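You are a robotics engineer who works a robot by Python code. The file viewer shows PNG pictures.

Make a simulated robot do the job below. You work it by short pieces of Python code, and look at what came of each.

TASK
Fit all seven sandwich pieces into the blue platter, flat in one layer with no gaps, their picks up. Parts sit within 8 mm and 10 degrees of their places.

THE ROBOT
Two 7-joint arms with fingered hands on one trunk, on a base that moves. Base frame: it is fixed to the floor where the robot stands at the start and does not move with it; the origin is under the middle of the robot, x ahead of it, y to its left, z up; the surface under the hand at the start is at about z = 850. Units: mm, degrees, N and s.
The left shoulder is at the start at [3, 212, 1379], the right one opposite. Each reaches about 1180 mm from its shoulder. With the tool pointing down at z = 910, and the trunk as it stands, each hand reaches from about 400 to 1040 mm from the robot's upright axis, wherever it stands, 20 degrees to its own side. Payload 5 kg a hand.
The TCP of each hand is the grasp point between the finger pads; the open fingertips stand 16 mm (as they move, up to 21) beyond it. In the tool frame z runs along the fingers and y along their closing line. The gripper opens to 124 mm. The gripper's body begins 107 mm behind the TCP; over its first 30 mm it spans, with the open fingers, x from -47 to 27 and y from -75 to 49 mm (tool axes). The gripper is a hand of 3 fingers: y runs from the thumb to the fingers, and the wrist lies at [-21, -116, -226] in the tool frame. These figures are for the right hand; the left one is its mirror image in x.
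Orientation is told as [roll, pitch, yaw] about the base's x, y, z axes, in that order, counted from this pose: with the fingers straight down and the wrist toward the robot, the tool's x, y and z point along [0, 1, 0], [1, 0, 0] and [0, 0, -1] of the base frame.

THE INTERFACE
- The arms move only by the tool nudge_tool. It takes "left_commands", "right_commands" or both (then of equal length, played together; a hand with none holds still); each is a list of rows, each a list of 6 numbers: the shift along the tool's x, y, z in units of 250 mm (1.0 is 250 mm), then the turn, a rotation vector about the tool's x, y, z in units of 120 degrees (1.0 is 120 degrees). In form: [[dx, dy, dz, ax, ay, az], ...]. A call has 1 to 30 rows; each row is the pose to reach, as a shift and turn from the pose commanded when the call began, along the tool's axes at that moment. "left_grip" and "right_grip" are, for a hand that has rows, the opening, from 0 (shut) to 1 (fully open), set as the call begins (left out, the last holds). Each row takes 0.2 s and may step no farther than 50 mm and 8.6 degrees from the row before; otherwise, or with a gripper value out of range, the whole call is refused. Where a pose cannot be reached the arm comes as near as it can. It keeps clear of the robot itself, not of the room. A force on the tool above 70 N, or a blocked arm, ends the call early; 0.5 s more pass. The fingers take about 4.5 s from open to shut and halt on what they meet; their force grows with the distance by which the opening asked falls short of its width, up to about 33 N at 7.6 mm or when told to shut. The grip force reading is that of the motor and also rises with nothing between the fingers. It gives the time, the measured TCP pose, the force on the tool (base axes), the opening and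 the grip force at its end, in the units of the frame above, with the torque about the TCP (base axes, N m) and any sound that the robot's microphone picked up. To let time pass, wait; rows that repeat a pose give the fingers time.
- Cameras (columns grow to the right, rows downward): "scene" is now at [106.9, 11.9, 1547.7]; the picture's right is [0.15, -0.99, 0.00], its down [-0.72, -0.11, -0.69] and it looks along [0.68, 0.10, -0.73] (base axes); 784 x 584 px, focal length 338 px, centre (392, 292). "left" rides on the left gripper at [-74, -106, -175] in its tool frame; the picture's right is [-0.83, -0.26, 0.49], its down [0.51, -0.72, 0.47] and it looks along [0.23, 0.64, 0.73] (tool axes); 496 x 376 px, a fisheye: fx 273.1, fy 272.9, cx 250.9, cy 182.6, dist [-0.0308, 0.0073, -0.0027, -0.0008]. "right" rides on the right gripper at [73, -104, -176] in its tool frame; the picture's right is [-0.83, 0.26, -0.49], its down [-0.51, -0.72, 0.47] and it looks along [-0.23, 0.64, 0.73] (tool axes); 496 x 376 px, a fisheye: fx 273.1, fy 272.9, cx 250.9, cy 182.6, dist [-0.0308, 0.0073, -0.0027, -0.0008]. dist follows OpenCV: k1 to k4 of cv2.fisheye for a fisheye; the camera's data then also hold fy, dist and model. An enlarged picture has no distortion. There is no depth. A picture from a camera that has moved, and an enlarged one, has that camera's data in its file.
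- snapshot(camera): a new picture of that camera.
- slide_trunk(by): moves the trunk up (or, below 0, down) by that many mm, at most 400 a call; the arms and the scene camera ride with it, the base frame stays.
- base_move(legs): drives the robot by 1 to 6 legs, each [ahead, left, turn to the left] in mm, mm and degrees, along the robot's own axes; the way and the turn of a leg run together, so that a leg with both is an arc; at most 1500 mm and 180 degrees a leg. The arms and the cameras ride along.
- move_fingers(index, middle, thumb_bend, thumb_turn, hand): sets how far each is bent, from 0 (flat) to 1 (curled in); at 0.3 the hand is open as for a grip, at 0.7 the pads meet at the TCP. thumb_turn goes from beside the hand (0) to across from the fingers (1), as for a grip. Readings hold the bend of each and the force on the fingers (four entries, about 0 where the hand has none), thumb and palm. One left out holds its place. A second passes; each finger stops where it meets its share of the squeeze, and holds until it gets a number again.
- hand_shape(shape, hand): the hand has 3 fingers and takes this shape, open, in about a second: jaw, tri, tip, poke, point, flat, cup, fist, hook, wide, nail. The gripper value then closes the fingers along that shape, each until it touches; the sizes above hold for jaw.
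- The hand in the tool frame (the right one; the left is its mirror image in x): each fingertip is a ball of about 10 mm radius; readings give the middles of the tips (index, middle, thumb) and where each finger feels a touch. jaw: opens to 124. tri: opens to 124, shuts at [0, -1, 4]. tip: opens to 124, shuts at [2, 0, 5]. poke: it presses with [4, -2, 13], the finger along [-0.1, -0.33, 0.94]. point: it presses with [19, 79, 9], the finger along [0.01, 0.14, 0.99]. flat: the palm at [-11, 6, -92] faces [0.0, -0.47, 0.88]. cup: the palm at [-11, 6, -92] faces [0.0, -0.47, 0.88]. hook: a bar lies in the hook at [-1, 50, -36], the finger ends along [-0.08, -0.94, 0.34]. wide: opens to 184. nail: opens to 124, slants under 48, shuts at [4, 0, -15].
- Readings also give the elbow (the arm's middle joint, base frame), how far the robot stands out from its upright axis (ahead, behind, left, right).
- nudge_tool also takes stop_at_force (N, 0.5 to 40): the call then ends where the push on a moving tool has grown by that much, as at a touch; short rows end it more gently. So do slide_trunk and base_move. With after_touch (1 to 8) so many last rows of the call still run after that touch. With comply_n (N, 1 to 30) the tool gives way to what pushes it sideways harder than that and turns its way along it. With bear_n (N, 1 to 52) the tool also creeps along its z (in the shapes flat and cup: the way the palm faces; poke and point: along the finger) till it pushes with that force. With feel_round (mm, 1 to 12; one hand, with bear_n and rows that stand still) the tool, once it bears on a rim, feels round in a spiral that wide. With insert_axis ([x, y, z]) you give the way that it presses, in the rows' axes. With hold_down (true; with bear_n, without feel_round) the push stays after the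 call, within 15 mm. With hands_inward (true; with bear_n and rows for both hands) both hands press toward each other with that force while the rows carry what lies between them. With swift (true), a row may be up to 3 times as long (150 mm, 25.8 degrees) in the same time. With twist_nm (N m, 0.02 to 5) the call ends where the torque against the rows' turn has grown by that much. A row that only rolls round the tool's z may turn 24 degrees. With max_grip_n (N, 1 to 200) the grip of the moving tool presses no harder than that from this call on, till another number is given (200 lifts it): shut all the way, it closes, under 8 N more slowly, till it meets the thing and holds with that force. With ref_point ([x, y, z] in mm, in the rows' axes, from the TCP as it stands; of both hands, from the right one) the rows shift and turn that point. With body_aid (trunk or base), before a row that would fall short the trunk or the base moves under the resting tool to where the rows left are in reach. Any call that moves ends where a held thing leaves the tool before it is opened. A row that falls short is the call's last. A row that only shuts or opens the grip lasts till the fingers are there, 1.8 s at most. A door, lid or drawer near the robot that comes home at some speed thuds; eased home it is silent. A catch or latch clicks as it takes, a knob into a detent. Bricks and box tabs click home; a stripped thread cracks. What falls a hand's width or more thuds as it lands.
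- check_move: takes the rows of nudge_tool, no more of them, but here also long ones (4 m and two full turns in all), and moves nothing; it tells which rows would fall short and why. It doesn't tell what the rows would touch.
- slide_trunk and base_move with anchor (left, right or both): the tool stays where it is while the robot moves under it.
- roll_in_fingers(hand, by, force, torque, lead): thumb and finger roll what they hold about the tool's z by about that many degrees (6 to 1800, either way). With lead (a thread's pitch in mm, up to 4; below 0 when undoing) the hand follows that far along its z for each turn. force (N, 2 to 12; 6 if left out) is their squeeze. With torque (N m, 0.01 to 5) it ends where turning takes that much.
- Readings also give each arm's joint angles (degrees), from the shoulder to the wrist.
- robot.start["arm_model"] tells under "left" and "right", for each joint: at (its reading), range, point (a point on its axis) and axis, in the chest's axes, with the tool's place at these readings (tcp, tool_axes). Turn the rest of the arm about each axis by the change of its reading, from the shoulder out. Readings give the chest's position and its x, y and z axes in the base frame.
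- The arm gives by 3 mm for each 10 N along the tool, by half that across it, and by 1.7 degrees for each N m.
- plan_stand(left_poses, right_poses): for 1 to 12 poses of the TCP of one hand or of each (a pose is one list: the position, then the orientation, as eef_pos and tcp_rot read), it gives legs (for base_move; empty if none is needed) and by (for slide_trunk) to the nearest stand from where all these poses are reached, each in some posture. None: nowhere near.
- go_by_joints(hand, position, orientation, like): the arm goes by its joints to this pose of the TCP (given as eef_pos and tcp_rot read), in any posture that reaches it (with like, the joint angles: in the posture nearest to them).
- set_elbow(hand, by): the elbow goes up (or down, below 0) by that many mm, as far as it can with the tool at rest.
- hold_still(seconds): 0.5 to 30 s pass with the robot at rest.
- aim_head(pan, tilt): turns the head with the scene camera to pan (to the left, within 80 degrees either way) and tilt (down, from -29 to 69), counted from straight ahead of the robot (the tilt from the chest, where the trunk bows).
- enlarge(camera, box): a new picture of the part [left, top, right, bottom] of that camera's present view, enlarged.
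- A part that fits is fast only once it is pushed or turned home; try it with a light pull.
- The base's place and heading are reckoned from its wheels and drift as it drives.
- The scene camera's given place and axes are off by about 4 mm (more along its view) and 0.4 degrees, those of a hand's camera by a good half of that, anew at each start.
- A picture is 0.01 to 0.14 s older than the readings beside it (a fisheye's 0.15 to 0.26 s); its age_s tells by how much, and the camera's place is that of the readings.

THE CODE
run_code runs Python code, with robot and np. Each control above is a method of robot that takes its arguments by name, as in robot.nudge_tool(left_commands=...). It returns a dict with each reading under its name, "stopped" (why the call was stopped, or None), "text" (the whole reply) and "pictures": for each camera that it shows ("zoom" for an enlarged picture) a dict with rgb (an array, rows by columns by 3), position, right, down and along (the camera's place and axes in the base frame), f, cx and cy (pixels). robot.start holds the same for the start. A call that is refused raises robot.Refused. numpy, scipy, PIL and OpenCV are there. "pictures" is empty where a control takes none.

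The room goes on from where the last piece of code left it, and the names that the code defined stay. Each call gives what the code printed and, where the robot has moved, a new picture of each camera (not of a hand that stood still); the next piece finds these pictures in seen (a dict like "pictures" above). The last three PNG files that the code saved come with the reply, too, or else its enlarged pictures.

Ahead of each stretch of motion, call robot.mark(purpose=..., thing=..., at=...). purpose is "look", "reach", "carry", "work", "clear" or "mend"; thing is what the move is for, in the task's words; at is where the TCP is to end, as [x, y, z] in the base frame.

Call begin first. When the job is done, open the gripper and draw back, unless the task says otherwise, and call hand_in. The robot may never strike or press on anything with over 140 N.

Request:
begin()

```text
The code runs in /workdir/runs/start0.
t: 0.0
left_eef_pos: [429.9, 272.6, 977.6]
left_tcp_rot: [0.0, 0.1, 0.0]
left_wrist_force: [0.8, -0.1, 0.6]
left_torque: [-0.02, -0.02, 0.01]
left_grip_width: 123.6
left_grasp_force: 0.1
left_shape: jaw
left_bend: [0.3, 0.3, 0.3, 0.97]
left_finger forces: [0.1, 0.1, 0.1, 0.1, 0.0, 0.0]
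left_fingertips: [[-8.7, 70.1, 3.9], [15.6, 71.3, 4.5], [0.4, -72.1, 2.5]]
left_joint angles: [10.6, -22.5, 26.7, 142.3, -2.4, -103.1, -34.8]
left_elbow: [66.0, 43.4, 934.5]
right_eef_pos: [673.4, -168.6, 1107.2]
right_tcp_rot: [0.0, 0.0, 0.0]
right_wrist_force: [0.6, 0.7, 1.1]
right_torque: [0.0, -0.01, 0.04]
right_grip_width: 123.9
right_grasp_force: 0.1
right_shape: jaw
right_bend: [0.3, 0.3, 0.3, 0.97]
right_finger forces: [0.1, 0.0, 0.1, 0.0, 0.0, 0.0]
right_fingertips: [[9.3, 71.2, 4.1], [-16.2, 72.1, 5.2], [0.5, -72.1, 2.0]]
right_joint angles: [57.3, 41.9, -45.6, 114.9, 38.5, -91.9, 49.8]
right_elbow: [306.6, -510.9, 1163.4]
trunk travel left (down, up): [-563.0, 0.0]
robot x, y, heading: [-0.2, 0.2, 0.4]
stands out: [769.0, 260.0, 352.0, 606.0]
chest position: [-16.6, -0.3, 1381.0]
chest axes: [[0.9931, 0.0, -0.1172], [0.0, 1.0, 0.0], [0.1172, 0.0, 0.9931]]
head pan, tilt: [8.5, 46.7]
at 0 s; pictures: scene, right, left
```

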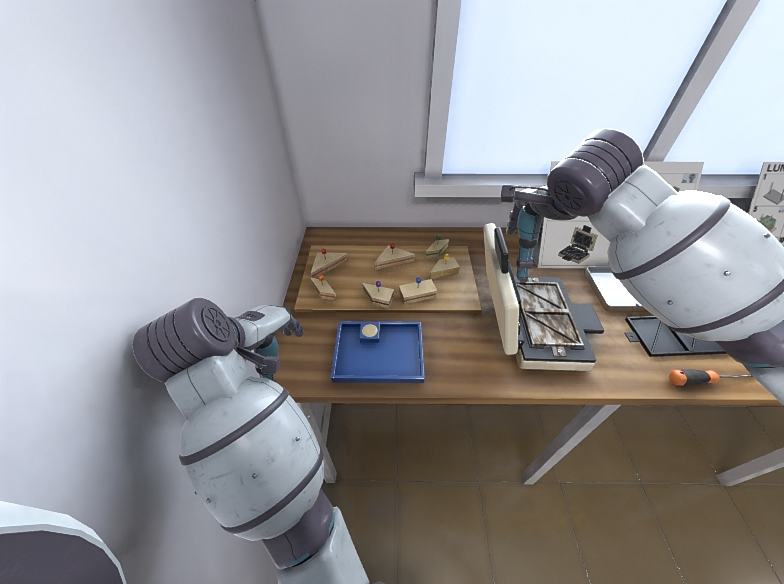

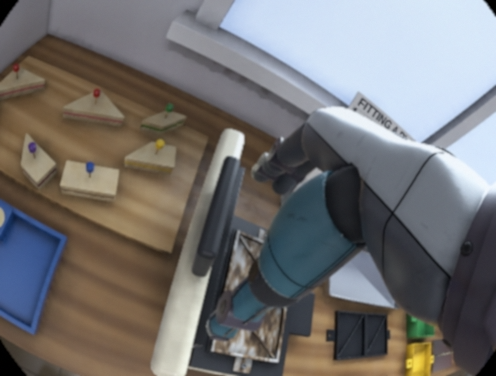

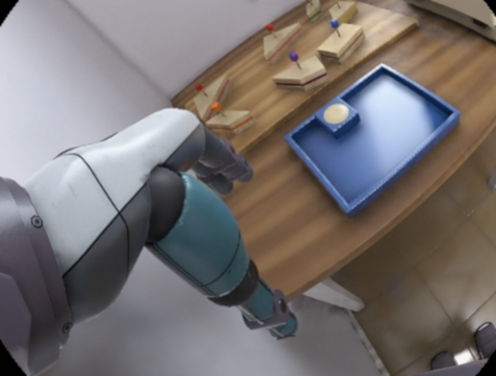

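```python
import cv2, json
from PIL import Image
print(robot.start.keys())
def info(p): return {k:(v if k!='rgb' else v.shape) for k,v in p.items()}
for k,p in robot.start['pictures'].items(): print(k, info(p))
Z={}
for n,b in dict(a=[295,225,395,315],b=[375,225,475,315],c=[320,305,440,395]).items():
    r=robot.enlarge(camera='scene',box=b)
    Z[n]=r['pictures']['zoom']; print(info(Z[n]))
    Image.fromarray(Z[n]['rgb']).save(n+'.png')
print(robot.start['arm_model'])
```

```text
dict_keys(['stopped', 'text', 't', 'left_eef_pos', 'left_tcp_rot', 'left_wrist_force', 'left_torque', 'left_grip_width', 'left_grasp_force', 'left_shape', 'left_bend', 'left_finger forces', 'left_fingertips', 'left_joint angles', 'left_elbow', 'right_eef_pos', 'right_tcp_rot', 'right_wrist_force', 'right_torque', 'right_grip_width', 'right_grasp_force', 'right_shape', 'right_bend', 'right_finger forces', 'right_fingertips', 'right_joint angles', 'right_elbow', 'trunk travel left (down, up)', 'robot x, y, heading', 'stands out', 'chest position', 'chest axes', 'head pan, tilt', 'pictures', 'arm_model'])
scene {'position': array([ 106.9,   11.9, 1547.7]), 'right': array([ 0.1476, -0.9891,  0.    ]), 'down': array([-0.7204, -0.1075, -0.6852]), 'along': array([ 0.6777,  0.1011, -0.7283]), 'f': 337.5, 'cx': 392.0, 'cy': 292.0, 'age_s': 0.04, 'rgb': (584, 784, 3)}
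right {'position': array([ 569.7,  -95.1, 1281.8]), 'right': array([ 0.2607, -0.8309,  0.4916]), 'down': array([-0.7219, -0.5059, -0.4722]), 'along': array([ 0.641 , -0.2318, -0.7317]), 'f': 273.1, 'cx': 250.9, 'cy': 182.6, 'fy': 272.9, 'dist': array([-0.0308,  0.0073, -0.0027, -0.0008]), 'model': 'fisheye', 'age_s': 0.193, 'rgb': (376, 496, 3)}
left {'position': array([ 322.9,  196.7, 1153.1]), 'right': array([-0.2631, -0.8298, -0.4921]), 'down': array([-0.7214,  0.5079, -0.4707]), 'along': array([ 0.6406,  0.2312, -0.7323]), 'f': 273.1, 'cx': 250.9, 'cy': 182.6, 'fy': 272.9, 'dist': array([-0.0308,  0.0073, -0.0027, -0.0008]), 'model': 'fisheye', 'age_s': 0.199, 'rgb': (376, 496, 3)}
{'position': array([ 106.9,   11.9, 1547.7]), 'right': array([ 0.1476, -0.9891,  0.    ]), 'down': array([-0.7204, -0.1075, -0.6852]), 'along': array([ 0.6777,  0.1011, -0.7283]), 'f': 2190.0, 'cx': 697.0, 'cy': 434.8, 'age_s': 0.04, 'rgb': (584, 784, 3)}
{'position': array([ 106.9,   11.9, 1547.7]), 'right': array([ 0.1476, -0.9891,  0.    ]), 'down': array([-0.7204, -0.1075, -0.6852]), 'along': array([ 0.6777,  0.1011, -0.7283]), 'f': 2190.0, 'cx': 177.9, 'cy': 434.8, 'age_s': 0.04, 'rgb': (584, 784, 3)}
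{'position': array([ 106.9,   11.9, 1547.7]), 'right': array([ 0.1476, -0.9891,  0.    ]), 'down': array([-0.7204, -0.1075, -0.6852]), 'along': array([ 0.6777,  0.1011, -0.7283]), 'f': 2190.0, 'cx': 469.9, 'cy': -84.4, 'age_s': 0.04, 'rgb': (584, 784, 3)}
{'left': {'at': [10.62, -22.48, 26.7, 142.31, -2.39, -103.07, -34.83], 'range': [[-66.0, 170.0], [-23.0, 147.0], [-147.0, 147.0], [2.0, 144.0], [-164.0, 164.0], [-115.0, 115.0], [-172.0, 172.0]], 'point': [[20.0, 127.9, 0.0], [20.0, 211.7, 0.0], [44.4, 156.9, -130.3], [134.1, 43.7, -434.6], [223.3, 125.8, -353.5], [349.8, 292.8, -138.5], [387.8, 292.8, -178.2]], 'axis': [[0.0, -1.0, 0.0], [0.9829, 0.0, 0.1843], [-0.1703, 0.3823, 0.9082], [0.3787, -0.8255, 0.4185], [-0.4215, -0.5564, -0.7161], [0.4127, -0.8208, 0.3948], [-0.6912, 0.0001, 0.7226]], 'slides': [False, False, False, False, False, False, False], 'tcp': [491.2, 271.5, -348.9], 'tool_axes': [[0.0001, 1.0, 0.0], [0.9931, -0.0001, 0.1172], [0.1172, 0.0, -0.9931]]}, 'right': {'at': [57.28, 41.94, -45.56, 114.86, 38.52, -91.85, 49.79], 'range': [[-66.0, 170.0], [-23.0, 147.0], [-147.0, 147.0], [2.0, 144.0], [-164.0, 164.0], [-115.0, 115.0], [-172.0, 172.0]], 'point': [[20.0, -128.0, 0.0], [20.0, -211.7, 0.0], [109.8, -307.7, -57.7], [347.4, -512.4, -180.5], [442.4, -418.4, -122.2], [575.9, -189.3, 18.8], [613.9, -189.3, -21.0]], 'axis': [[0.0, -1.0, 0.0], [-0.5405, 0.0, -0.8413], [0.6258, -0.6684, -0.4021], [-0.0078, -0.5208, 0.8536], [0.4446, 0.7628, 0.4695], [0.5518, -0.6461, 0.5274], [0.6909, -0.0001, -0.723]], 'slides': [False, False, False, False, False, False, False], 'tcp': [717.2, -168.0, -191.7], 'tool_axes': [[0.0005, 1.0, 0.0003], [0.9932, -0.0006, 0.1166], [0.1166, 0.0003, -0.9932]]}}
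at 0 s; pictures: a.png, b.png, c.png
```

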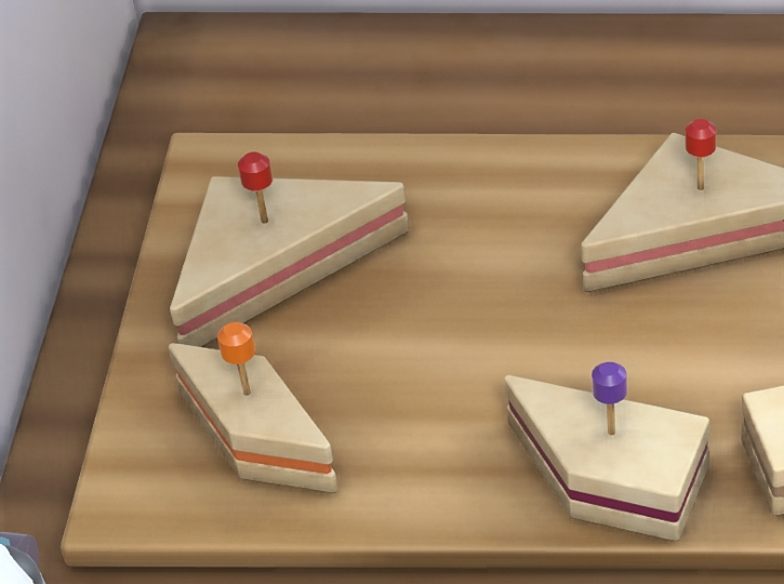

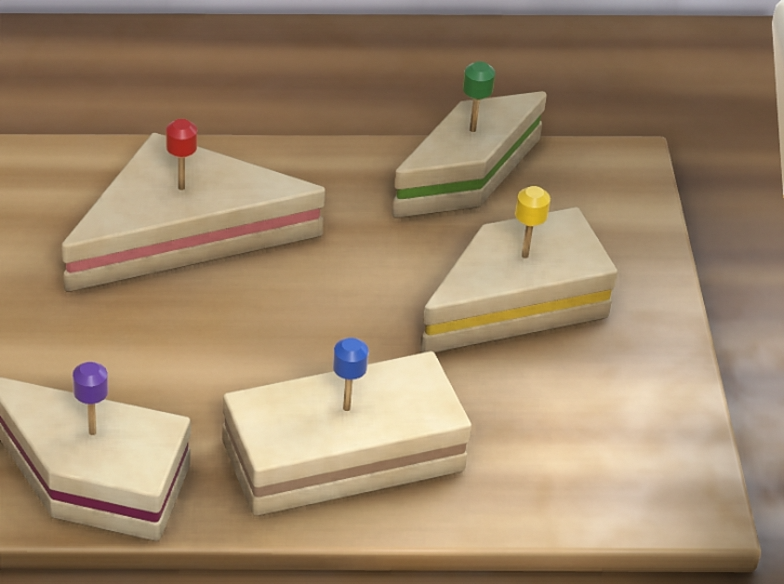

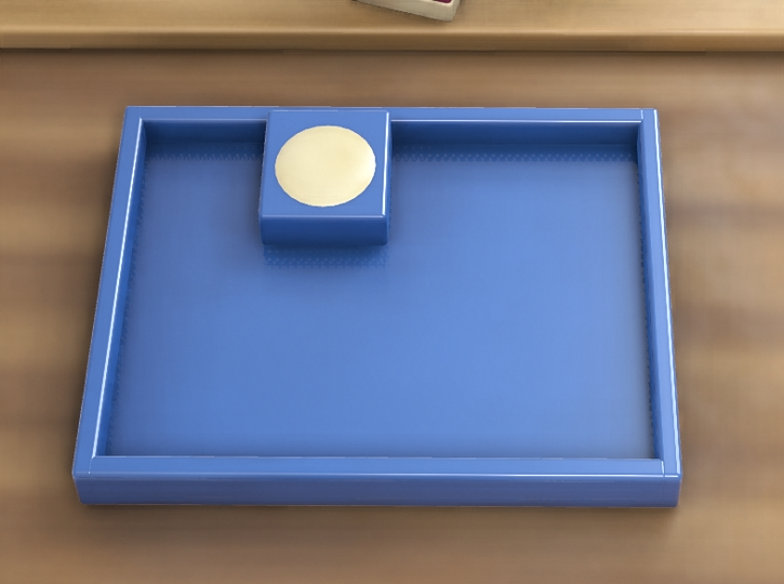

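```python
for n,(c,b) in dict(l1=('left',[270,50,470,220]),l2=('left',[180,0,380,140]),r1=('right',[0,55,200,205])).items():
    r=robot.enlarge(camera=c,box=b)
    Z[n]=r['pictures']['zoom']; print(info(Z[n]))
    Image.fromarray(Z[n]['rgb']).save(n+'.png')
def ray(p,u,v):
    if p.get('model')=='fisheye':
        K=np.array([[p['f'],0,p['cx']],[0,p['fy'],p['cy']],[0,0,1]])
        x,y=cv2.fisheye.undistortPoints(np.array([[[u,v]]],float),K,np.array(p['dist']))[0,0]
    else:
        x=(u-p['cx'])/p['f']; y=(v-p['cy'])/p.get('fy',p['f'])
    d=x*p['right']+y*p['down']+p['along']
    return np.array(p['position']),d/np.linalg.norm(d)
def onz(p,u,v,z):
    o,d=ray(p,u,v); return o+d*(z-o[2])/d[2]
def proj(p,X):
    X=np.atleast_2d(np.array(X,float))-p['position']
    c=np.stack([X@p['right'],X@p['down'],X@p['along']],1)
    x=c[:,0]/c[:,2]; y=c[:,1]/c[:,2]
    if p.get('model')=='fisheye':
        r=np.hypot(x,y); th=np.arctan(r); k=p['dist']
        td=th*(1+k[0]*th**2+k[1]*th**4+k[2]*th**6+k[3]*th**8)
        x=x*td/r; y=y*td/r
    return np.stack([p['f']*x+p['cx'],p.get('fy',p['f'])*y+p['cy']],1)
def tri(obs):
    A=np.zeros((3,3));b=np.zeros(3)
    for p,u,v in obs:
        o,d=ray(p,u,v); M=np.eye(3)-np.outer(d,d); A+=M; b+=M@o
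    X=np.linalg.solve(A,b)
    e=[np.linalg.norm(np.cross(X-ray(p,u,v)[0],ray(p,u,v)[1])) for p,u,v in obs]
    return X,np.round(e,1)
np.set_printoptions(suppress=True,precision=1,linewidth=150)
```

```text
{'position': array([ 322.9,  196.7, 1153.1]), 'right': array([-0.2631, -0.8298, -0.4921]), 'down': array([-0.7214,  0.5079, -0.4707]), 'along': array([ 0.6406,  0.2312, -0.7323]), 'f': 428.9, 'cx': -30.5, 'cy': 367.8, 'age_s': 0.199, 'rgb': (496, 496, 3)}
{'position': array([ 322.9,  196.7, 1153.1]), 'right': array([-0.2631, -0.8298, -0.4921]), 'down': array([-0.7214,  0.5079, -0.4707]), 'along': array([ 0.6406,  0.2312, -0.7323]), 'f': 516.6, 'cx': 166.4, 'cy': 521.8, 'age_s': 0.199, 'rgb': (496, 496, 3)}
{'position': array([ 569.7,  -95.1, 1281.8]), 'right': array([ 0.2607, -0.8309,  0.4916]), 'down': array([-0.7219, -0.5059, -0.4722]), 'along': array([ 0.641 , -0.2318, -0.7317]), 'f': 350.7, 'cx': 562.1, 'cy': 369.3, 'age_s': 0.193, 'rgb': (496, 496, 3)}
at 0 s; pictures: l1.png, l2.png, r1.png
```

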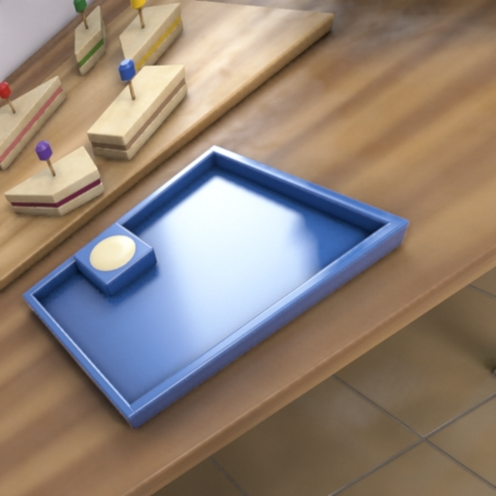

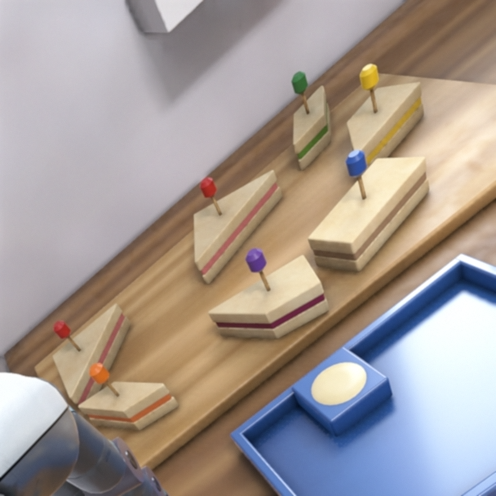

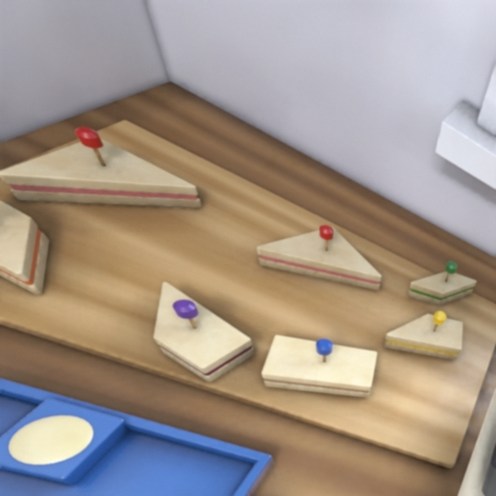

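```python
a,b,c,l1,l2,r1=[Z[k] for k in ['a','b','c','l1','l2','r1']]
heads=dict(red1=[(a,255,171),(l2,62,329),(r1,89,138)],
red2=[(b,181,137),(l2,208,187),(r1,326,232)],
green=[(b,479,80),(l2,299.5,83),(r1,452,267)],
yellow=[(b,533,206),(l2,369,77),(r1,440,317)],
blue=[(b,351,358),(l2,356,163),(r1,324,346)],
purple=[(b,90,383),(l2,256,260),(r1,186,309)],
orange=[(a,236,343),(l2,99,373)])
feet=dict(red1=[(a,264.5,221),(l2,79,350),(r1,103,165)],
red2=[(b,181.5,188),(l2,220,213),(r1,327,250)],
green=[(b,473,130),(l2,307,112),(r1,448,283)],
yellow=[(b,525.5,256),(l2,375,111),(r1,435,331)],
blue=[(b,346.5,409),(l2,364,197),(r1,325,361)],
purple=[(b,92.5,433),(l2,268,289),(r1,195,327)],
orange=[(a,247,393),(l2,117,394)])
for k in heads: print(k,*tri(heads[k]),*tri(feet[k]))
print('platter')
for o in [[(c,125,106),(l1,22,295)],[(c,658,109),(l1,214,146),(r1,272,455)],[(c,682,477),(l1,410,221)],[(c,73,474),(l1,130,416)],[(c,679,507),(l1,402,245)],[(c,81,504),(l1,136,428)],[(c,325,165),(l1,113,253),(r1,51,440)],[(c,259,215),(l1,107,281),(r1,72,478)],[(c,386,215),(l1,154,250),(r1,125,418)]]:
    print(*tri(o))
print('board',*tri([(b,757,552),(l1,333,13),(r1,453,463)]))
print('board',*tri([(a,172,133),(l2,35,368),(r1,125,120)]))
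```

```text
red1 [823.3 311.7 918.5] [5.7 6.9 2.8] [823.5 312.2 889.3] [5.2 6.5 2.9]
red2 [873.  119.4 920.5] [5.4 6.7 3.5] [873.5 119.  891.4] [5.5 6.2 3.7]
green [935.4 -10.8 920.1] [5.  6.9 4.4] [935.6 -11.8 890.9] [5.8 4.9 3.3]
yellow [849.5 -38.4 920.6] [4.4 6.4 4.5] [849.1 -38.7 891.8] [4.6 5.5 3.8]
blue [744.2  31.3 920.3] [4.4 6.2 4.1] [744.1  31.  891.2] [4.9 5.9 4. ]
purple [715.6 133.2 919.2] [5.3 6.3 3.3] [715.8 133.3 890.5] [5.  5.9 3.5]
orange [706.1 285.2 925. ] [5.5 5.5] [701.6 283.7 901. ] [5. 5.]
platter
[596.3 215.1 891. ] [4. 4.]
[648.   13.6 867.3] [4. 6. 4.]
[480.   -4.5 881. ] [0.9 0.9]
[438.8 191.2 907.7] [0.7 0.7]
[480.1  -4.9 860. ] [1.1 1.1]
[439.9 191.6 886.1] [0.9 0.9]
[597.1 135.9 873.4] [5.  6.3 3.3]
[589.7 145.9 840.8] [21.7  7.3 21.5]
[613.3 113.8 843.7] [13.6 22.6 27.8]
board [ 716.6 -141.   861.9] [3.9 6.4 5.4]
board [915.4 390.5 856.9] [5.8 7.8 3.3]
at 0 s; pictures: none, as the robot has not moved
```

```python
def rect(p,z,x0,x1,y0,y1,s=3):
    # top view: image right = -y, down = -x
    W=int((y1-y0)*s);H=int((x1-x0)*s)
    uu,vv=np.meshgrid(np.arange(W),np.arange(H))
    X=np.stack([x1-vv/s,y1-uu/s,np.full(uu.shape,z)],-1).reshape(-1,3)
    q=proj(p,X).reshape(H,W,2).astype(np.float32)
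    return cv2.remap(p['rgb'],q[...,0],q[...,1],cv2.INTER_CUBIC)
corn=dict(red1=(a,[(211,177),(405,183),(170,311)]),
red2=(b,[(153,132),(327,187),(61,246)]),
green=(b,[(462,101),(547,91),(484,165),(394,175)]),
yellow=(b,[(483,225),(578,207),(618,272),(423,311)]),
blue=(b,[(223,394),(433,351),(472,425),(254,473)]),
purple=(a,[(504,374),(710,418),(680,498),(568,474)]),
orange=(a,[(167,343),(265,356),(332,449),(231,434)]))
for k,(p,L) in corn.items():
    P=np.array([onz(p,u,v,888)[:2] for u,v in L])
    e=np.roll(P,-1,0)-P
    f=onz(*feet[k][0],888)[:2]
    print(k,P.round(1).tolist(),'\n   len',np.linalg.norm(e,axis=1),'ang',np.degrees(np.arctan2(e[:,1],e[:,0])),'foot',f)
for z,L in [(872,[(125,106),(658,109),(682,477),(73,474)]),(872,[(143,120),(640,123),(662,459),(95,457)]),(850,[(679,507),(81,504)]),(874,[(268,111),(389,111),(386,215),(259,215)]),(854,[(263,244),(386,244)]),(854,[(149,146),(637,148),(655,458),(108,457)])]:
    P=np.array([onz(c,u,v,z)[:2] for u,v in L]); e=np.roll(P,-1,0)-P
    print(z,P.round(1).tolist(),'\n   len',np.linalg.norm(e,axis=1),'ang',np.degrees(np.arctan2(e[:,1],e[:,0])))
ia=rect(a,888,640,1000,-150,420,2); ib=rect(b,888,640,1000,-150,420,2)
im=np.where(ia.sum(2,keepdims=True)>30,ia,ib)
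ic=rect(c,872,440,680,-150,420,2)
Image.fromarray(np.vstack([im,ic])).save('top.png')
```

```text
red1 [[850.2, 351.4], [859.4, 261.1], [760.2, 342.1]] 
   len [ 90.7 128.1  90.5] ang [-84.2 140.7   5.8] foot [823.9 318. ]
red2 [[914.5, 144.4], [886.7, 58.5], [828.4, 172.7]] 
   len [ 90.3 128.3  90.7] ang [-107.9  117.   -18.2] foot [876.1 125. ]
green [[959.9, 0.5], [973.8, -39.9], [913.3, -12.6], [899.9, 28.5]] 
   len [42.7 66.3 43.2 66.2] ang [-71.  155.7 108.1 -25. ] foot [938.5  -6. ]
yellow [[870.8, -14.4], [889.7, -56.8], [848.0, -75.4], [810.0, 8.5]] 
   len [46.4 45.7 92.2 64.9] ang [ -66.  -155.9  114.3  -20.7] foot [852.5 -34.3]
blue [[746.9, 88.2], [785.7, 2.5], [744.3, -16.5], [704.2, 69.7]] 
   len [94.1 45.6 95.1 46.5] ang [ -65.6 -155.3  114.9   23.4] foot [745.8  35.9]
purple [[743.7, 189.8], [731.1, 99.5], [685.2, 105.1], [691.4, 152.1]] 
   len [91.1 46.2 47.5 64.5] ang [-98.  173.1  82.5  35.7] foot [716.6 138.6]
orange [[740.8, 337.2], [739.3, 293.2], [690.7, 250.7], [692.8, 294.3]] 
   len [44.  64.6 43.6 64.4] ang [ -91.9 -138.8   87.3   41.8] foot [716.7 294.5]
872 [[614.5, 224.2], [643.8, 17.6], [486.1, -4.7], [456.5, 201.2]] 
   len [208.7 159.2 208.  159.6] ang [ -81.9 -171.9   98.2    8.3]
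872 [[608.8, 215.5], [635.9, 23.9], [491.9, 2.6], [463.9, 195.4]] 
   len [193.5 145.5 194.8 146.2] ang [ -81.9 -171.6   98.3    7.9]
850 [[486.8, -5.2], [457.1, 201.4]] 
   len [208.7 208.7] ang [ 98.2 -81.8]
874 [[618.8, 167.8], [625.7, 121.2], [577.0, 113.8], [570.0, 160.8]] 
   len [47.2 49.3 47.5 49.3] ang [ -81.5 -171.4   98.5    8.2]
854 [[570.8, 160.8], [577.7, 114.5]] 
   len [46.9 46.9] ang [-81.5  98.5]
854 [[609.8, 215.3], [637.4, 24.2], [502.2, 4.9], [474.1, 195.8]] 
   len [193.1 136.5 193.  137.1] ang [ -81.8 -171.8   98.4    8.2]
at 0 s; pictures: top.png
```

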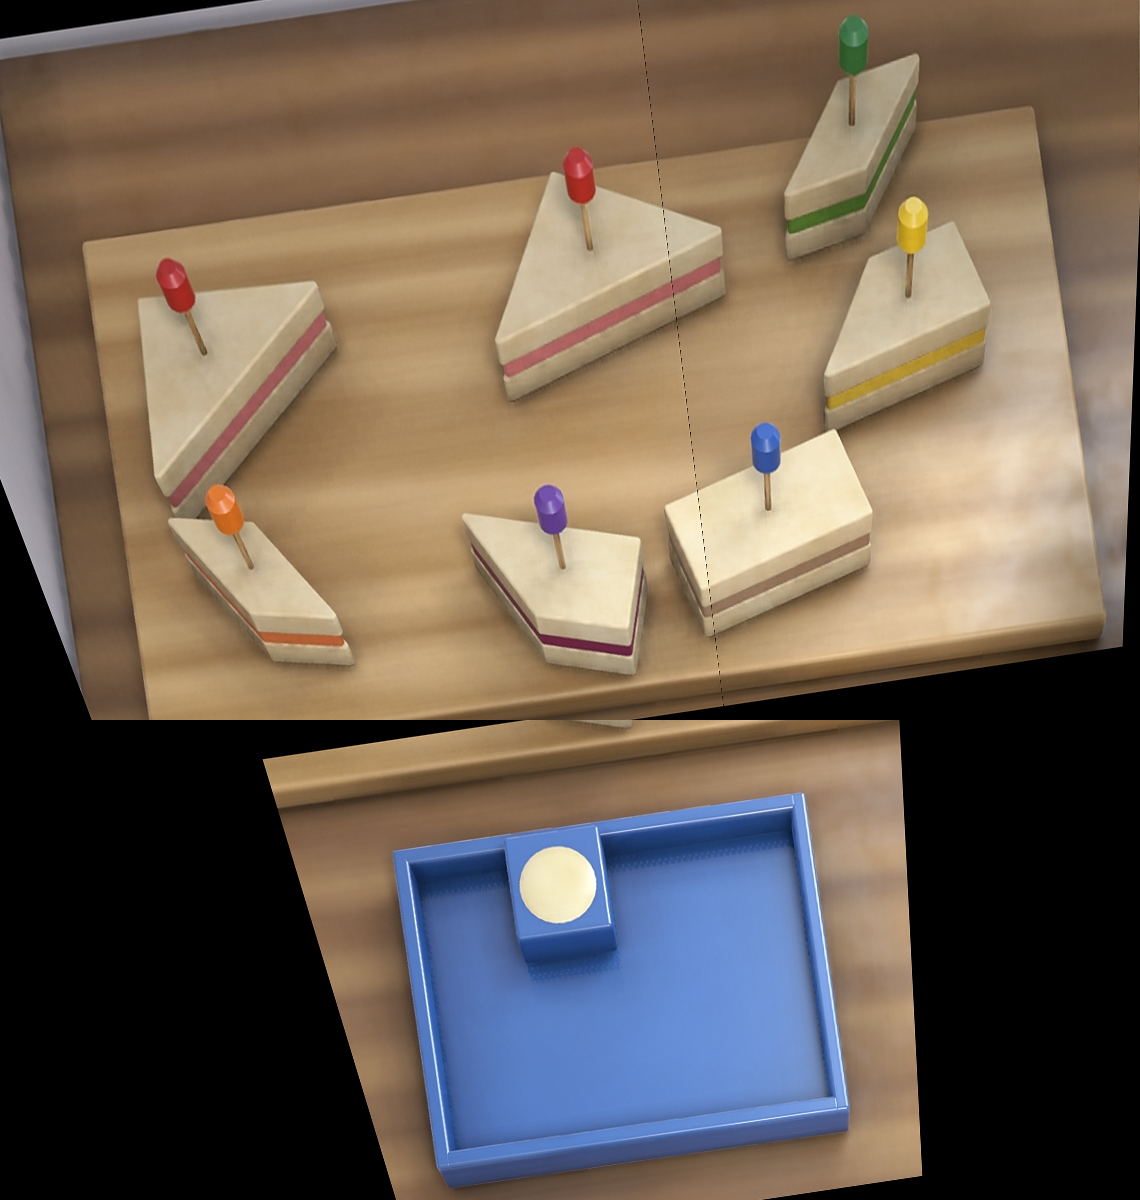

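```python
from itertools import product
shapes=dict(red1=[(0,0),(2,2),(0,2)],red2=[(0,0),(2,2),(0,2)],yellow=[(0,0),(2,0),(2,1),(1,1)],purple=[(0,1),(1,0),(2,0),(2,1)],green=[(0,0),(1,0),(2,1),(1,1)],orange=[(0,1),(1,0),(2,0),(1,1)],blue=[(0,0),(2,0),(2,1),(0,1)])
# present angle of the shape's u axis, counted from base -y (ccw)
cur=dict(red1=5.8,red2=-18.0,yellow=24.2,purple=-7.8,green=19,orange=-2.8,blue=24.5)
def rotp(P,k):
    P=np.array(P,float)
    for _ in range(k): P=np.stack([-P[:,1],P[:,0]],1)
    return P-P.min(0)
pts=[(i+dx,j+dy) for i in range(4) for j in range(3) if (i,j)!=(1,2) for dx,dy in [(.5,.2),(.8,.5),(.5,.8),(.2,.5)]]
def area(P): return 0.5*abs(np.sum(P[:,0]*np.roll(P[:,1],-1)-P[:,1]*np.roll(P[:,0],-1)))
pl={}
for n,S in shapes.items():
    pl[n]=[];seenm=set()
    for k in range(4):
        P=rotp(S,k)
        for i,j in product(range(4),range(3)):
            Q=P+[i,j]
            m=frozenset(t for t,q in enumerate(pts) if cv2.pointPolygonTest(Q.astype(np.float32),q,False)>0)
            if len(m)==round(area(Q)*4) and m not in seenm: seenm.add(m); pl[n].append((m,k,Q))
sols=[]
names=list(shapes)
def rec(i,used,ch):
    if i==len(names): sols.append(ch); return
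    for m,k,Q in pl[names[i]]:
        if not (m&used): rec(i+1,used|m,ch+[(names[i],k,Q)])
rec(0,frozenset(),[])
print(len(sols))
from PIL import ImageDraw
im=Image.new('RGB',(1000,200*((len(sols)+3)//4)),'white');d=ImageDraw.Draw(im)
for si,s in enumerate(sols):
    out=[]
    for n,k,Q in s:
        per=180 if n in('green','orange','blue') else 360
        r=(8.2+90*k-cur[n]+per/2)%per-per/2
        out.append((n,k,round(r)))
        d.polygon([(20+250*(si%4)+q[0]*50,170+200*(si//4)-q[1]*50) for q in Q],fill={'red1':'red','red2':'pink'}.get(n,n),outline='black')
    print(si,out)
im.save('sols.png')
S0=robot.start['pictures']['scene']
print('table far left',onz(a,143,12,850),'left edge',onz(a,0,480,850),'near edge',onz(S0,300,397,850),onz(S0,700,400,850))
for n,(cc,bb) in dict(m=('scene',[460,200,640,390]),w=('scene',[100,250,400,584])).items():
    r=robot.enlarge(camera=cc,box=bb)
    Z[n]=r['pictures']['zoom']
    Image.fromarray(Z[n]['rgb']).save(n+'.png')
```

```text
2
0 [('red1', 1, 92), ('red2', 3, -64), ('yellow', 1, 74), ('purple', 2, -164), ('green', 1, 79), ('orange', 0, 11), ('blue', 0, -16)]
1 [('red1', 3, -88), ('red2', 1, 116), ('yellow', 1, 74), ('purple', 2, -164), ('green', 1, 79), ('orange', 0, 11), ('blue', 0, -16)]
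table far left [1019.3  447.4  850. ] left edge [685.6 400.6 850. ] near edge [413.2 261.8 850. ] [ 535.3 -603.6  850. ]
at 0 s; pictures: sols.png, m.png, w.png
```

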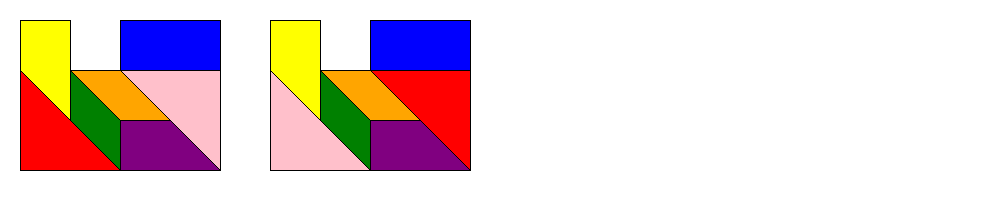

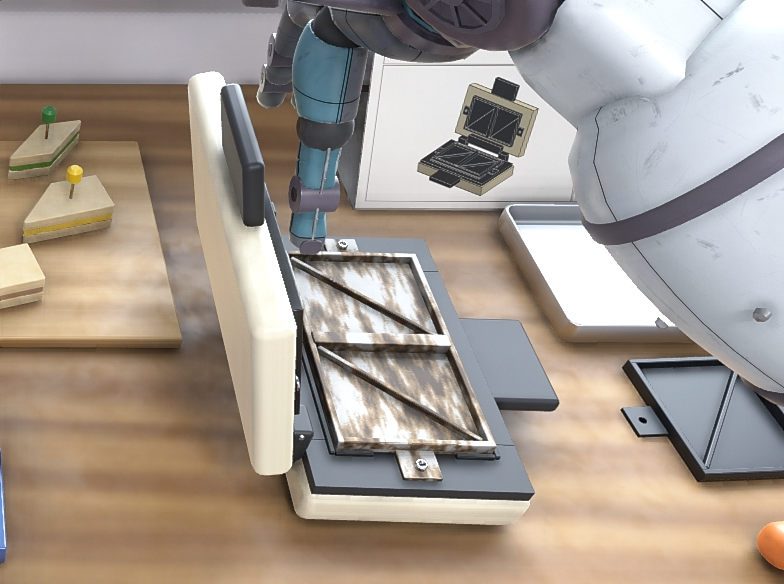

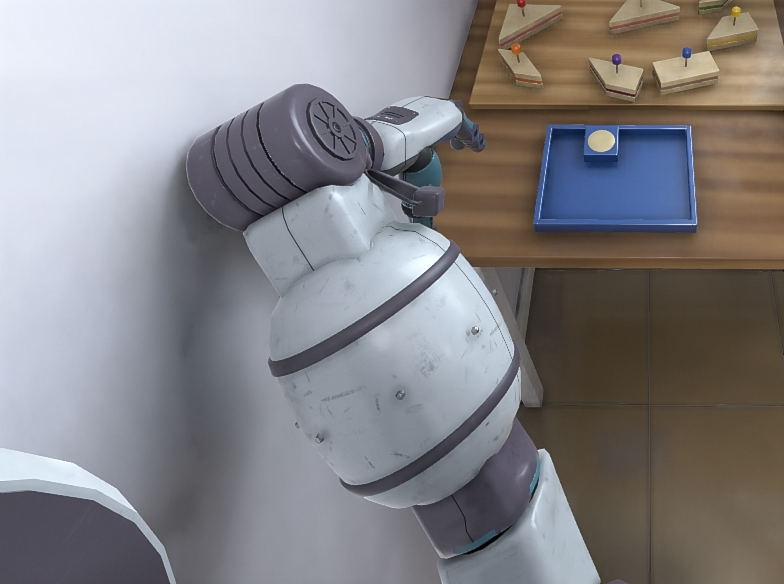

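```python
from scipy.spatial.transform import Rotation as Rot
from scipy.optimize import least_squares
R0=robot.start['pictures']['right']; L0=robot.start['pictures']['left']; m=Z['m']
print('handle far',*tri([(m,232,90),(R0,231,160)]))
print('handle near',*tri([(m,254,170),(R0,207,256)]))
print('lid far',*tri([(m,206,77),(R0,232,133)]))
print('lid near',*tri([(m,274,320),(R0,169,368)]))
for z in (1040,1060,1080,1100): print(z,onz(m,232,90,z),onz(m,254,170,z),onz(m,206,77,z),onz(m,274,320,z))
print('lid bottom near',onz(m,272,472,900), 'base', onz(m,300,520,850))
AM=robot.start['arm_model']
def fk(hand,q,st=None):
    st=st or robot.start
    M=AM[hand]; R=np.eye(3); t=np.zeros(3); P=[]
    for i in range(7):
        p=np.array(M['point'][i]); ax=np.array(M['axis'][i])
        P.append(R@p+t)
        Ri=Rot.from_rotvec(ax/np.linalg.norm(ax)*np.radians(q[i]-M['at'][i])).as_matrix()
        t=R@(p-Ri@p)+t; R=R@Ri
    C=np.array(st['chest axes']).T; cp=np.array(st['chest position'])
    tcp=R@np.array(M['tcp'])+t; T=R@np.array(M['tool_axes']).T
    return C@tcp+cp, C@T, np.array(P)@C.T+cp
print(fk('right',robot.start['right_joint angles']))
print(fk('left',robot.start['left_joint angles']))
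B0=np.array([[0,1,0],[1,0,0],[0,0,-1.]]).T
def Rtool(rpy): return Rot.from_euler('xyz',rpy,degrees=True).as_matrix()@B0
def ik(hand,pos,R,q0,w=0.02):
    lo,hi=np.array(AM[hand]['range']).T
    def f(q):
        p,T,_=fk(hand,q)
        return np.r_[p-pos,Rot.from_matrix(T@R.T).as_rotvec()*300,w*(q-q0)]
    s=least_squares(f,np.clip(q0,lo+2.1,hi-2.1),bounds=(lo+2,hi-2))
    return s.x,np.linalg.norm(s.fun[:6])
q0=np.array(robot.start['right_joint angles'])
H0={k:tri(v)[0] for k,v in heads.items()}
for k,p in list(H0.items())+[('platL',np.array([500,160,912])),('platM',np.array([505,70,912])),('platR',np.array([600,60,912]))]:
    print(k,p)
    for yaw in (-60,-30,0,30,60,90,120,150):
        q,e=ik('right',p,Rtool([0,0,yaw]),q0)
        print('   ',yaw,q.round(0),round(e,1),fk('right',q)[2][3].round(0))
```

```text
handle far [ 728.  -125.1 1112.6] [0.1 0.1]
handle near [ 639.3 -134.4 1115.8] [1.8 1.8]
lid far [ 811.1 -121.  1064.7] [0.3 0.3]
lid near [ 557.  -151.1 1066.7] [1.1 1.1]
1040 [ 831.7 -148.1 1040. ] [ 732.4 -157.9 1040. ] [ 846.8 -128.  1040. ] [ 581.8 -158.9 1040. ]
1060 [ 803.2 -141.8 1060. ] [ 707.8 -151.2 1060. ] [ 817.6 -122.5 1060. ] [ 563.1 -152.2 1060. ]
1080 [ 774.6 -135.5 1080. ] [ 683.1 -144.5 1080. ] [ 788.5 -117.  1080. ] [ 544.3 -145.4 1080. ]
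1100 [ 746.1 -129.2 1100. ] [ 658.5 -137.8 1100. ] [ 759.3 -111.5 1100. ] [ 525.6 -138.7 1100. ]
lid bottom near [ 561.1 -190.9  900. ] base [ 555.5 -223.7  850. ]
(array([ 672.9, -167.7, 1106.6]), array([[-0.,  1., -0.],
       [ 1.,  0., -0.],
       [-0., -0., -1.]]), array([[   3.3, -128.3, 1378.7],
       [   3.3, -212. , 1378.7],
       [  85.8, -307.9, 1310.8],
       [ 307.5, -512.4, 1161. ],
       [ 408.5, -418.3, 1207.8],
       [ 557.3, -189. , 1332.2],
       [ 590.3, -189. , 1288.2]]))
(array([430.1, 271. , 976.6]), array([[-0.,  1., -0.],
       [ 1.,  0., -0.],
       [-0., -0., -1.]]), array([[   3.3,  127.6, 1378.7],
       [   3.3,  211.4, 1378.7],
       [  12.2,  156.6, 1246.4],
       [  65.5,   43.2,  933.7],
       [ 163.6,  125.4, 1003.7],
       [ 314.5,  292.4, 1202.3],
       [ 347.6,  292.4, 1158.4]]))
red1 [823.3 311.7 918.5]
    -60 [ 79. -21. -90.  33.  42. -88. 118.] 70.8 [ 416.   -7. 1245.]
    -30 [ 78. -21. -90.  32.  37. -75.  93.] 25.7 [ 414.   -7. 1240.]
    0 [ 69. -19. -64.  37.  17. -65.  58.] 0.0 [ 404.  -29. 1188.]
    30 [ 68. -14. -61.  41.  33. -54.  21.] 0.0 [ 413.  -69. 1174.]
    60 [ 71. -18. -47.  25.  53. -53. -31.] 0.1 [ 415.  -37. 1205.]
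    90 [ 79. -21. -69.   9.  97. -59. -73.] 32.3 [ 421.   -9. 1258.]
    120 [ 80. -21. -75.   9. 104. -71. -98.] 77.1 [ 423.   -8. 1265.]
    150 [  82.  -21.  -89.   12.  113.  -82. -121.] 116.6 [ 424.   -7. 1272.]
red2 [873.  119.4 920.5]
    -60 [ 80. -21. -84.  12.  37. -82. 101.] 4.2 [ 419.   -7. 1255.]
    -30 [ 68.  -6. -62.  46.  13. -81.  77.] 0.0 [ 428. -131. 1170.]
    0 [ 66.   1. -60.  56.  21. -67.  49.] 0.0 [ 423. -193. 1147.]
    30 [ 66.   4. -57.  54.  41. -56.  11.] 0.0 [ 424. -216. 1148.]
    60 [ 67.  -1. -45.  40.  59. -60. -38.] 0.0 [ 432. -178. 1166.]
    90 [ 78. -11. -29.   9.  61. -70. -84.] 17.8 [ 455. -102. 1259.]
    120 [  79.  -12.  -30.    9.   61.  -83. -108.] 61.8 [ 455.  -96. 1266.]
    150 [  80.  -13.  -38.    9.   60.  -94. -131.] 96.6 [ 452.  -79. 1274.]
green [935.4 -10.8 920.1]
    -60 [ 79. -14. -61.   9.  17. -75.  92.] 8.4 [ 443.  -63. 1258.]
    -30 [ 70.   1. -59.  41.  16. -73.  69.] 0.0 [ 441. -190. 1183.]
    0 [ 68.   7. -56.  49.  28. -60.  38.] 0.0 [ 431. -245. 1164.]
    30 [ 68.   7. -49.  43.  49. -53.  -7.] 0.0 [ 433. -247. 1169.]
    60 [ 78.  -3. -29.   9.  60. -59. -64.] 3.3 [ 465. -166. 1256.]
    90 [ 79.  -3. -27.   9.  63. -72. -91.] 48.1 [ 467. -169. 1263.]
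    120 [  80.   -4.  -34.    9.   65.  -84. -114.] 90.3 [ 468. -160. 1270.]
    150 [  81.   -6.  -43.    9.   63.  -94. -139.] 120.9 [ 467. -141. 1277.]
yellow [849.5 -38.4 920.6]
    -60 [ 65.   4. -57.  56.  11. -99.  97.] 0.0 [ 421. -218. 1143.]
    -30 [ 62.  12. -57.  69.  14. -85.  73.] 0.0 [ 401. -285. 1121.]
    0 [ 60.  18. -56.  73.  25. -69.  45.] 0.0 [ 387. -334. 1118.]
    30 [ 60.  20. -53.  69.  46. -59.   7.] 0.0 [ 385. -351. 1124.]
    60 [ 61.  15. -43.  57.  64. -66. -39.] 0.0 [ 398. -312. 1126.]
    90 [ 68.   6. -35.  35.  69. -82. -79.] 0.0 [ 437. -240. 1176.]
    120 [  79.   -3.  -30.    9.   62.  -92. -115.] 24.6 [ 467. -170. 1262.]
    150 [  80.   -5.  -37.    9.   58. -102. -139.] 54.6 [ 466. -148. 1268.]
blue [744.2  31.3 920.3]
    -60 [  57.    4.  -58.   74.    7. -112.  103.] 0.0 [ 387. -217. 1090.]
    -30 [ 56.  12. -60.  85.  10. -97.  81.] 0.0 [ 373. -282. 1081.]
    0 [ 55.  19. -59.  90.  20. -80.  56.] 0.0 [ 360. -337. 1084.]
    30 [ 56.  23. -58.  88.  38. -65.  23.] 0.0 [ 358. -370. 1097.]
    60 [ 56.  21. -52.  80.  60. -65. -19.] 0.0 [ 362. -355. 1094.]
    90 [ 57.  14. -44.  67.  72. -80. -58.] 0.0 [ 381. -300. 1097.]
    120 [ 63.   6. -42.  50.  74. -96. -90.] 0.0 [ 415. -237. 1134.]
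    150 [  71.   -3.  -44.   31.   68. -109. -122.] 0.1 [ 443. -163. 1192.]
purple [715.6 133.2 919.2]
    -60 [  63.   -3.  -69.   67.   17. -113.  114.] 0.0 [ 408. -155. 1127.]
    -30 [  57.    3.  -64.   80.    8. -101.   85.] 0.0 [ 381. -205. 1083.]
    0 [ 56.  10. -63.  87.  16. -84.  61.] 0.0 [ 375. -264. 1079.]
    30 [ 57.  15. -62.  87.  32. -68.  31.] 0.0 [ 375. -304. 1089.]
    60 [ 57.  14. -58.  80.  54. -63. -10.] 0.0 [ 378. -302. 1093.]
    90 [ 57.   8. -49.  68.  68. -76. -51.] 0.0 [ 387. -250. 1094.]
    120 [ 62.  -0. -45.  51.  72. -93. -84.] 0.0 [ 412. -184. 1129.]
    150 [  70.  -10.  -44.   29.   67. -106. -117.] 0.1 [ 433. -103. 1194.]
orange [706.1 285.2 925. ]
    -60 [  77.  -21.  -90.   42.   41. -102.  124.] 3.3 [ 410.   -7. 1229.]
    -30 [ 61. -14. -67.  61.   7. -98.  90.] 0.0 [ 384.  -64. 1127.]
    0 [ 60.  -6. -68.  71.  13. -83.  66.] 0.0 [ 390. -129. 1107.]
    30 [ 60.  -1. -66.  74.  27. -68.  36.] 0.0 [ 396. -173. 1106.]
    60 [ 61.  -0. -62.  69.  49. -61.  -4.] 0.0 [ 400. -178. 1111.]
    90 [ 61.  -7. -51.  55.  63. -71. -48.] 0.0 [ 400. -128. 1123.]
    120 [ 69. -18. -42.  29.  66. -86. -87.] 0.1 [ 412.  -44. 1192.]
    150 [  81.  -21.  -89.   15.  113.  -90. -116.] 30.3 [ 421.   -7. 1261.]
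platL [500 160 912]
    -60 [  81.    0. -104.   96.   59. -113.  158.] 0.0 [ 461. -180. 1237.]
    -30 [  68.    8.  -93.  106.   30. -113.  121.] 0.0 [ 421. -242. 1145.]
    0 [  46.   12.  -71.  113.    6. -101.   73.] 0.0 [ 310. -281. 1016.]
    30 [ 47.  19. -70. 115.  19. -82.  48.] 0.0 [ 313. -336. 1034.]
    60 [ 50.  23. -69. 111.  40. -68.  16.] 0.0 [ 325. -365. 1058.]
    90 [ 50.  20. -63. 104.  62. -70. -23.] 0.0 [ 329. -346. 1053.]
    120 [ 49.  13. -57.  94.  75. -86. -57.] 0.0 [ 337. -290. 1043.]
    150 [  52.    6.  -57.   84.   79. -103.  -83.] 0.0 [ 358. -234. 1056.]
platM [505  70 912]
    -60 [  80.   11. -104.  106.   56. -113.  157.] 0.0 [ 458. -271. 1237.]
    -30 [  63.   19.  -88.  114.   24. -113.  115.] 0.0 [ 391. -333. 1124.]
    0 [ 43.  23. -67. 120.   8. -98.  70.] 0.0 [ 282. -365. 1020.]
    30 [ 45.  29. -66. 120.  22. -78.  45.] 0.0 [ 280. -418. 1046.]
    60 [ 48.  33. -65. 116.  45. -65.  11.] 0.0 [ 291. -443. 1072.]
    90 [ 47.  29. -58. 108.  67. -71. -29.] 0.0 [ 296. -415. 1057.]
    120 [ 47.  21. -53.  99.  78. -88. -61.] 0.0 [ 313. -359. 1043.]
    150 [  50.   15.  -54.   90.   82. -105.  -86.] 0.0 [ 342. -307. 1052.]
platR [600  60 912]
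    -60 [  75.   13.  -94.   94.   45. -113.  140.] 0.0 [ 444. -281. 1202.]
    -30 [  47.   14.  -63.  104.    5. -110.   88.] 0.0 [ 322. -297. 1030.]
    0 [ 47.  22. -63. 109.  13. -91.  65.] 0.0 [ 313. -359. 1043.]
    30 [ 49.  28. -63. 109.  29. -73.  37.] 0.0 [ 310. -405. 1064.]
    60 [ 51.  29. -60. 103.  52. -64.  -0.] 0.0 [ 317. -416. 1078.]
    90 [ 49.  23. -52.  94.  70. -75. -40.] 0.0 [ 323. -374. 1060.]
    120 [ 51.  16. -48.  83.  78. -92. -71.] 0.0 [ 348. -317. 1062.]
    150 [  56.   10.  -51.   73.   80. -108.  -97.] 0.0 [ 378. -267. 1084.]
at 0 s; pictures: none, as the robot has not moved
```

```python
for n,(cc,bb) in dict(f1=('left',[170,110,350,350]),f2=('scene',[230,295,330,385]),f3=('scene',[560,150,784,420])).items():
    r=robot.enlarge(camera=cc,box=bb)
    Z[n]=r['pictures']['zoom']
    Image.fromarray(Z[n]['rgb']).save(n+'.png')
r=robot.check_move(left_commands=[[-240/250,310/250,0,0,0,30/120]])
print(r)
r=robot.plan_stand(left_poses=[[935,-10,925,0,0,-70],[823,312,925,0,0,0],[505,70,915,0,0,-124],[716,133,925,0,0,40]])
print(r)
```

```text
{'stopped': None, 'text': 'every row is in reach\nleft fingertips at the last pose, as now bent (base frame): [[797.0, -12.0, 973.0], [810.0, 10.0, 972.0], [678.0, 67.0, 975.0]]', 'every row is in reach': '', 'left fingertips at the last pose, as now bent (base frame)': [[797.0, -12.0, 973.0], [810.0, 10.0, 972.0], [678.0, 67.0, 975.0]], 'pictures': {}}
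{'stopped': None, 'text': 'legs: [[150.0, 0.0, 0.0]]\nby: -100.0', 'legs': [[150.0, 0.0, 0.0]], 'by': -100.0, 'pictures': {}}
at 0 s; pictures: scene, f1.png, f2.png, f3.png
```

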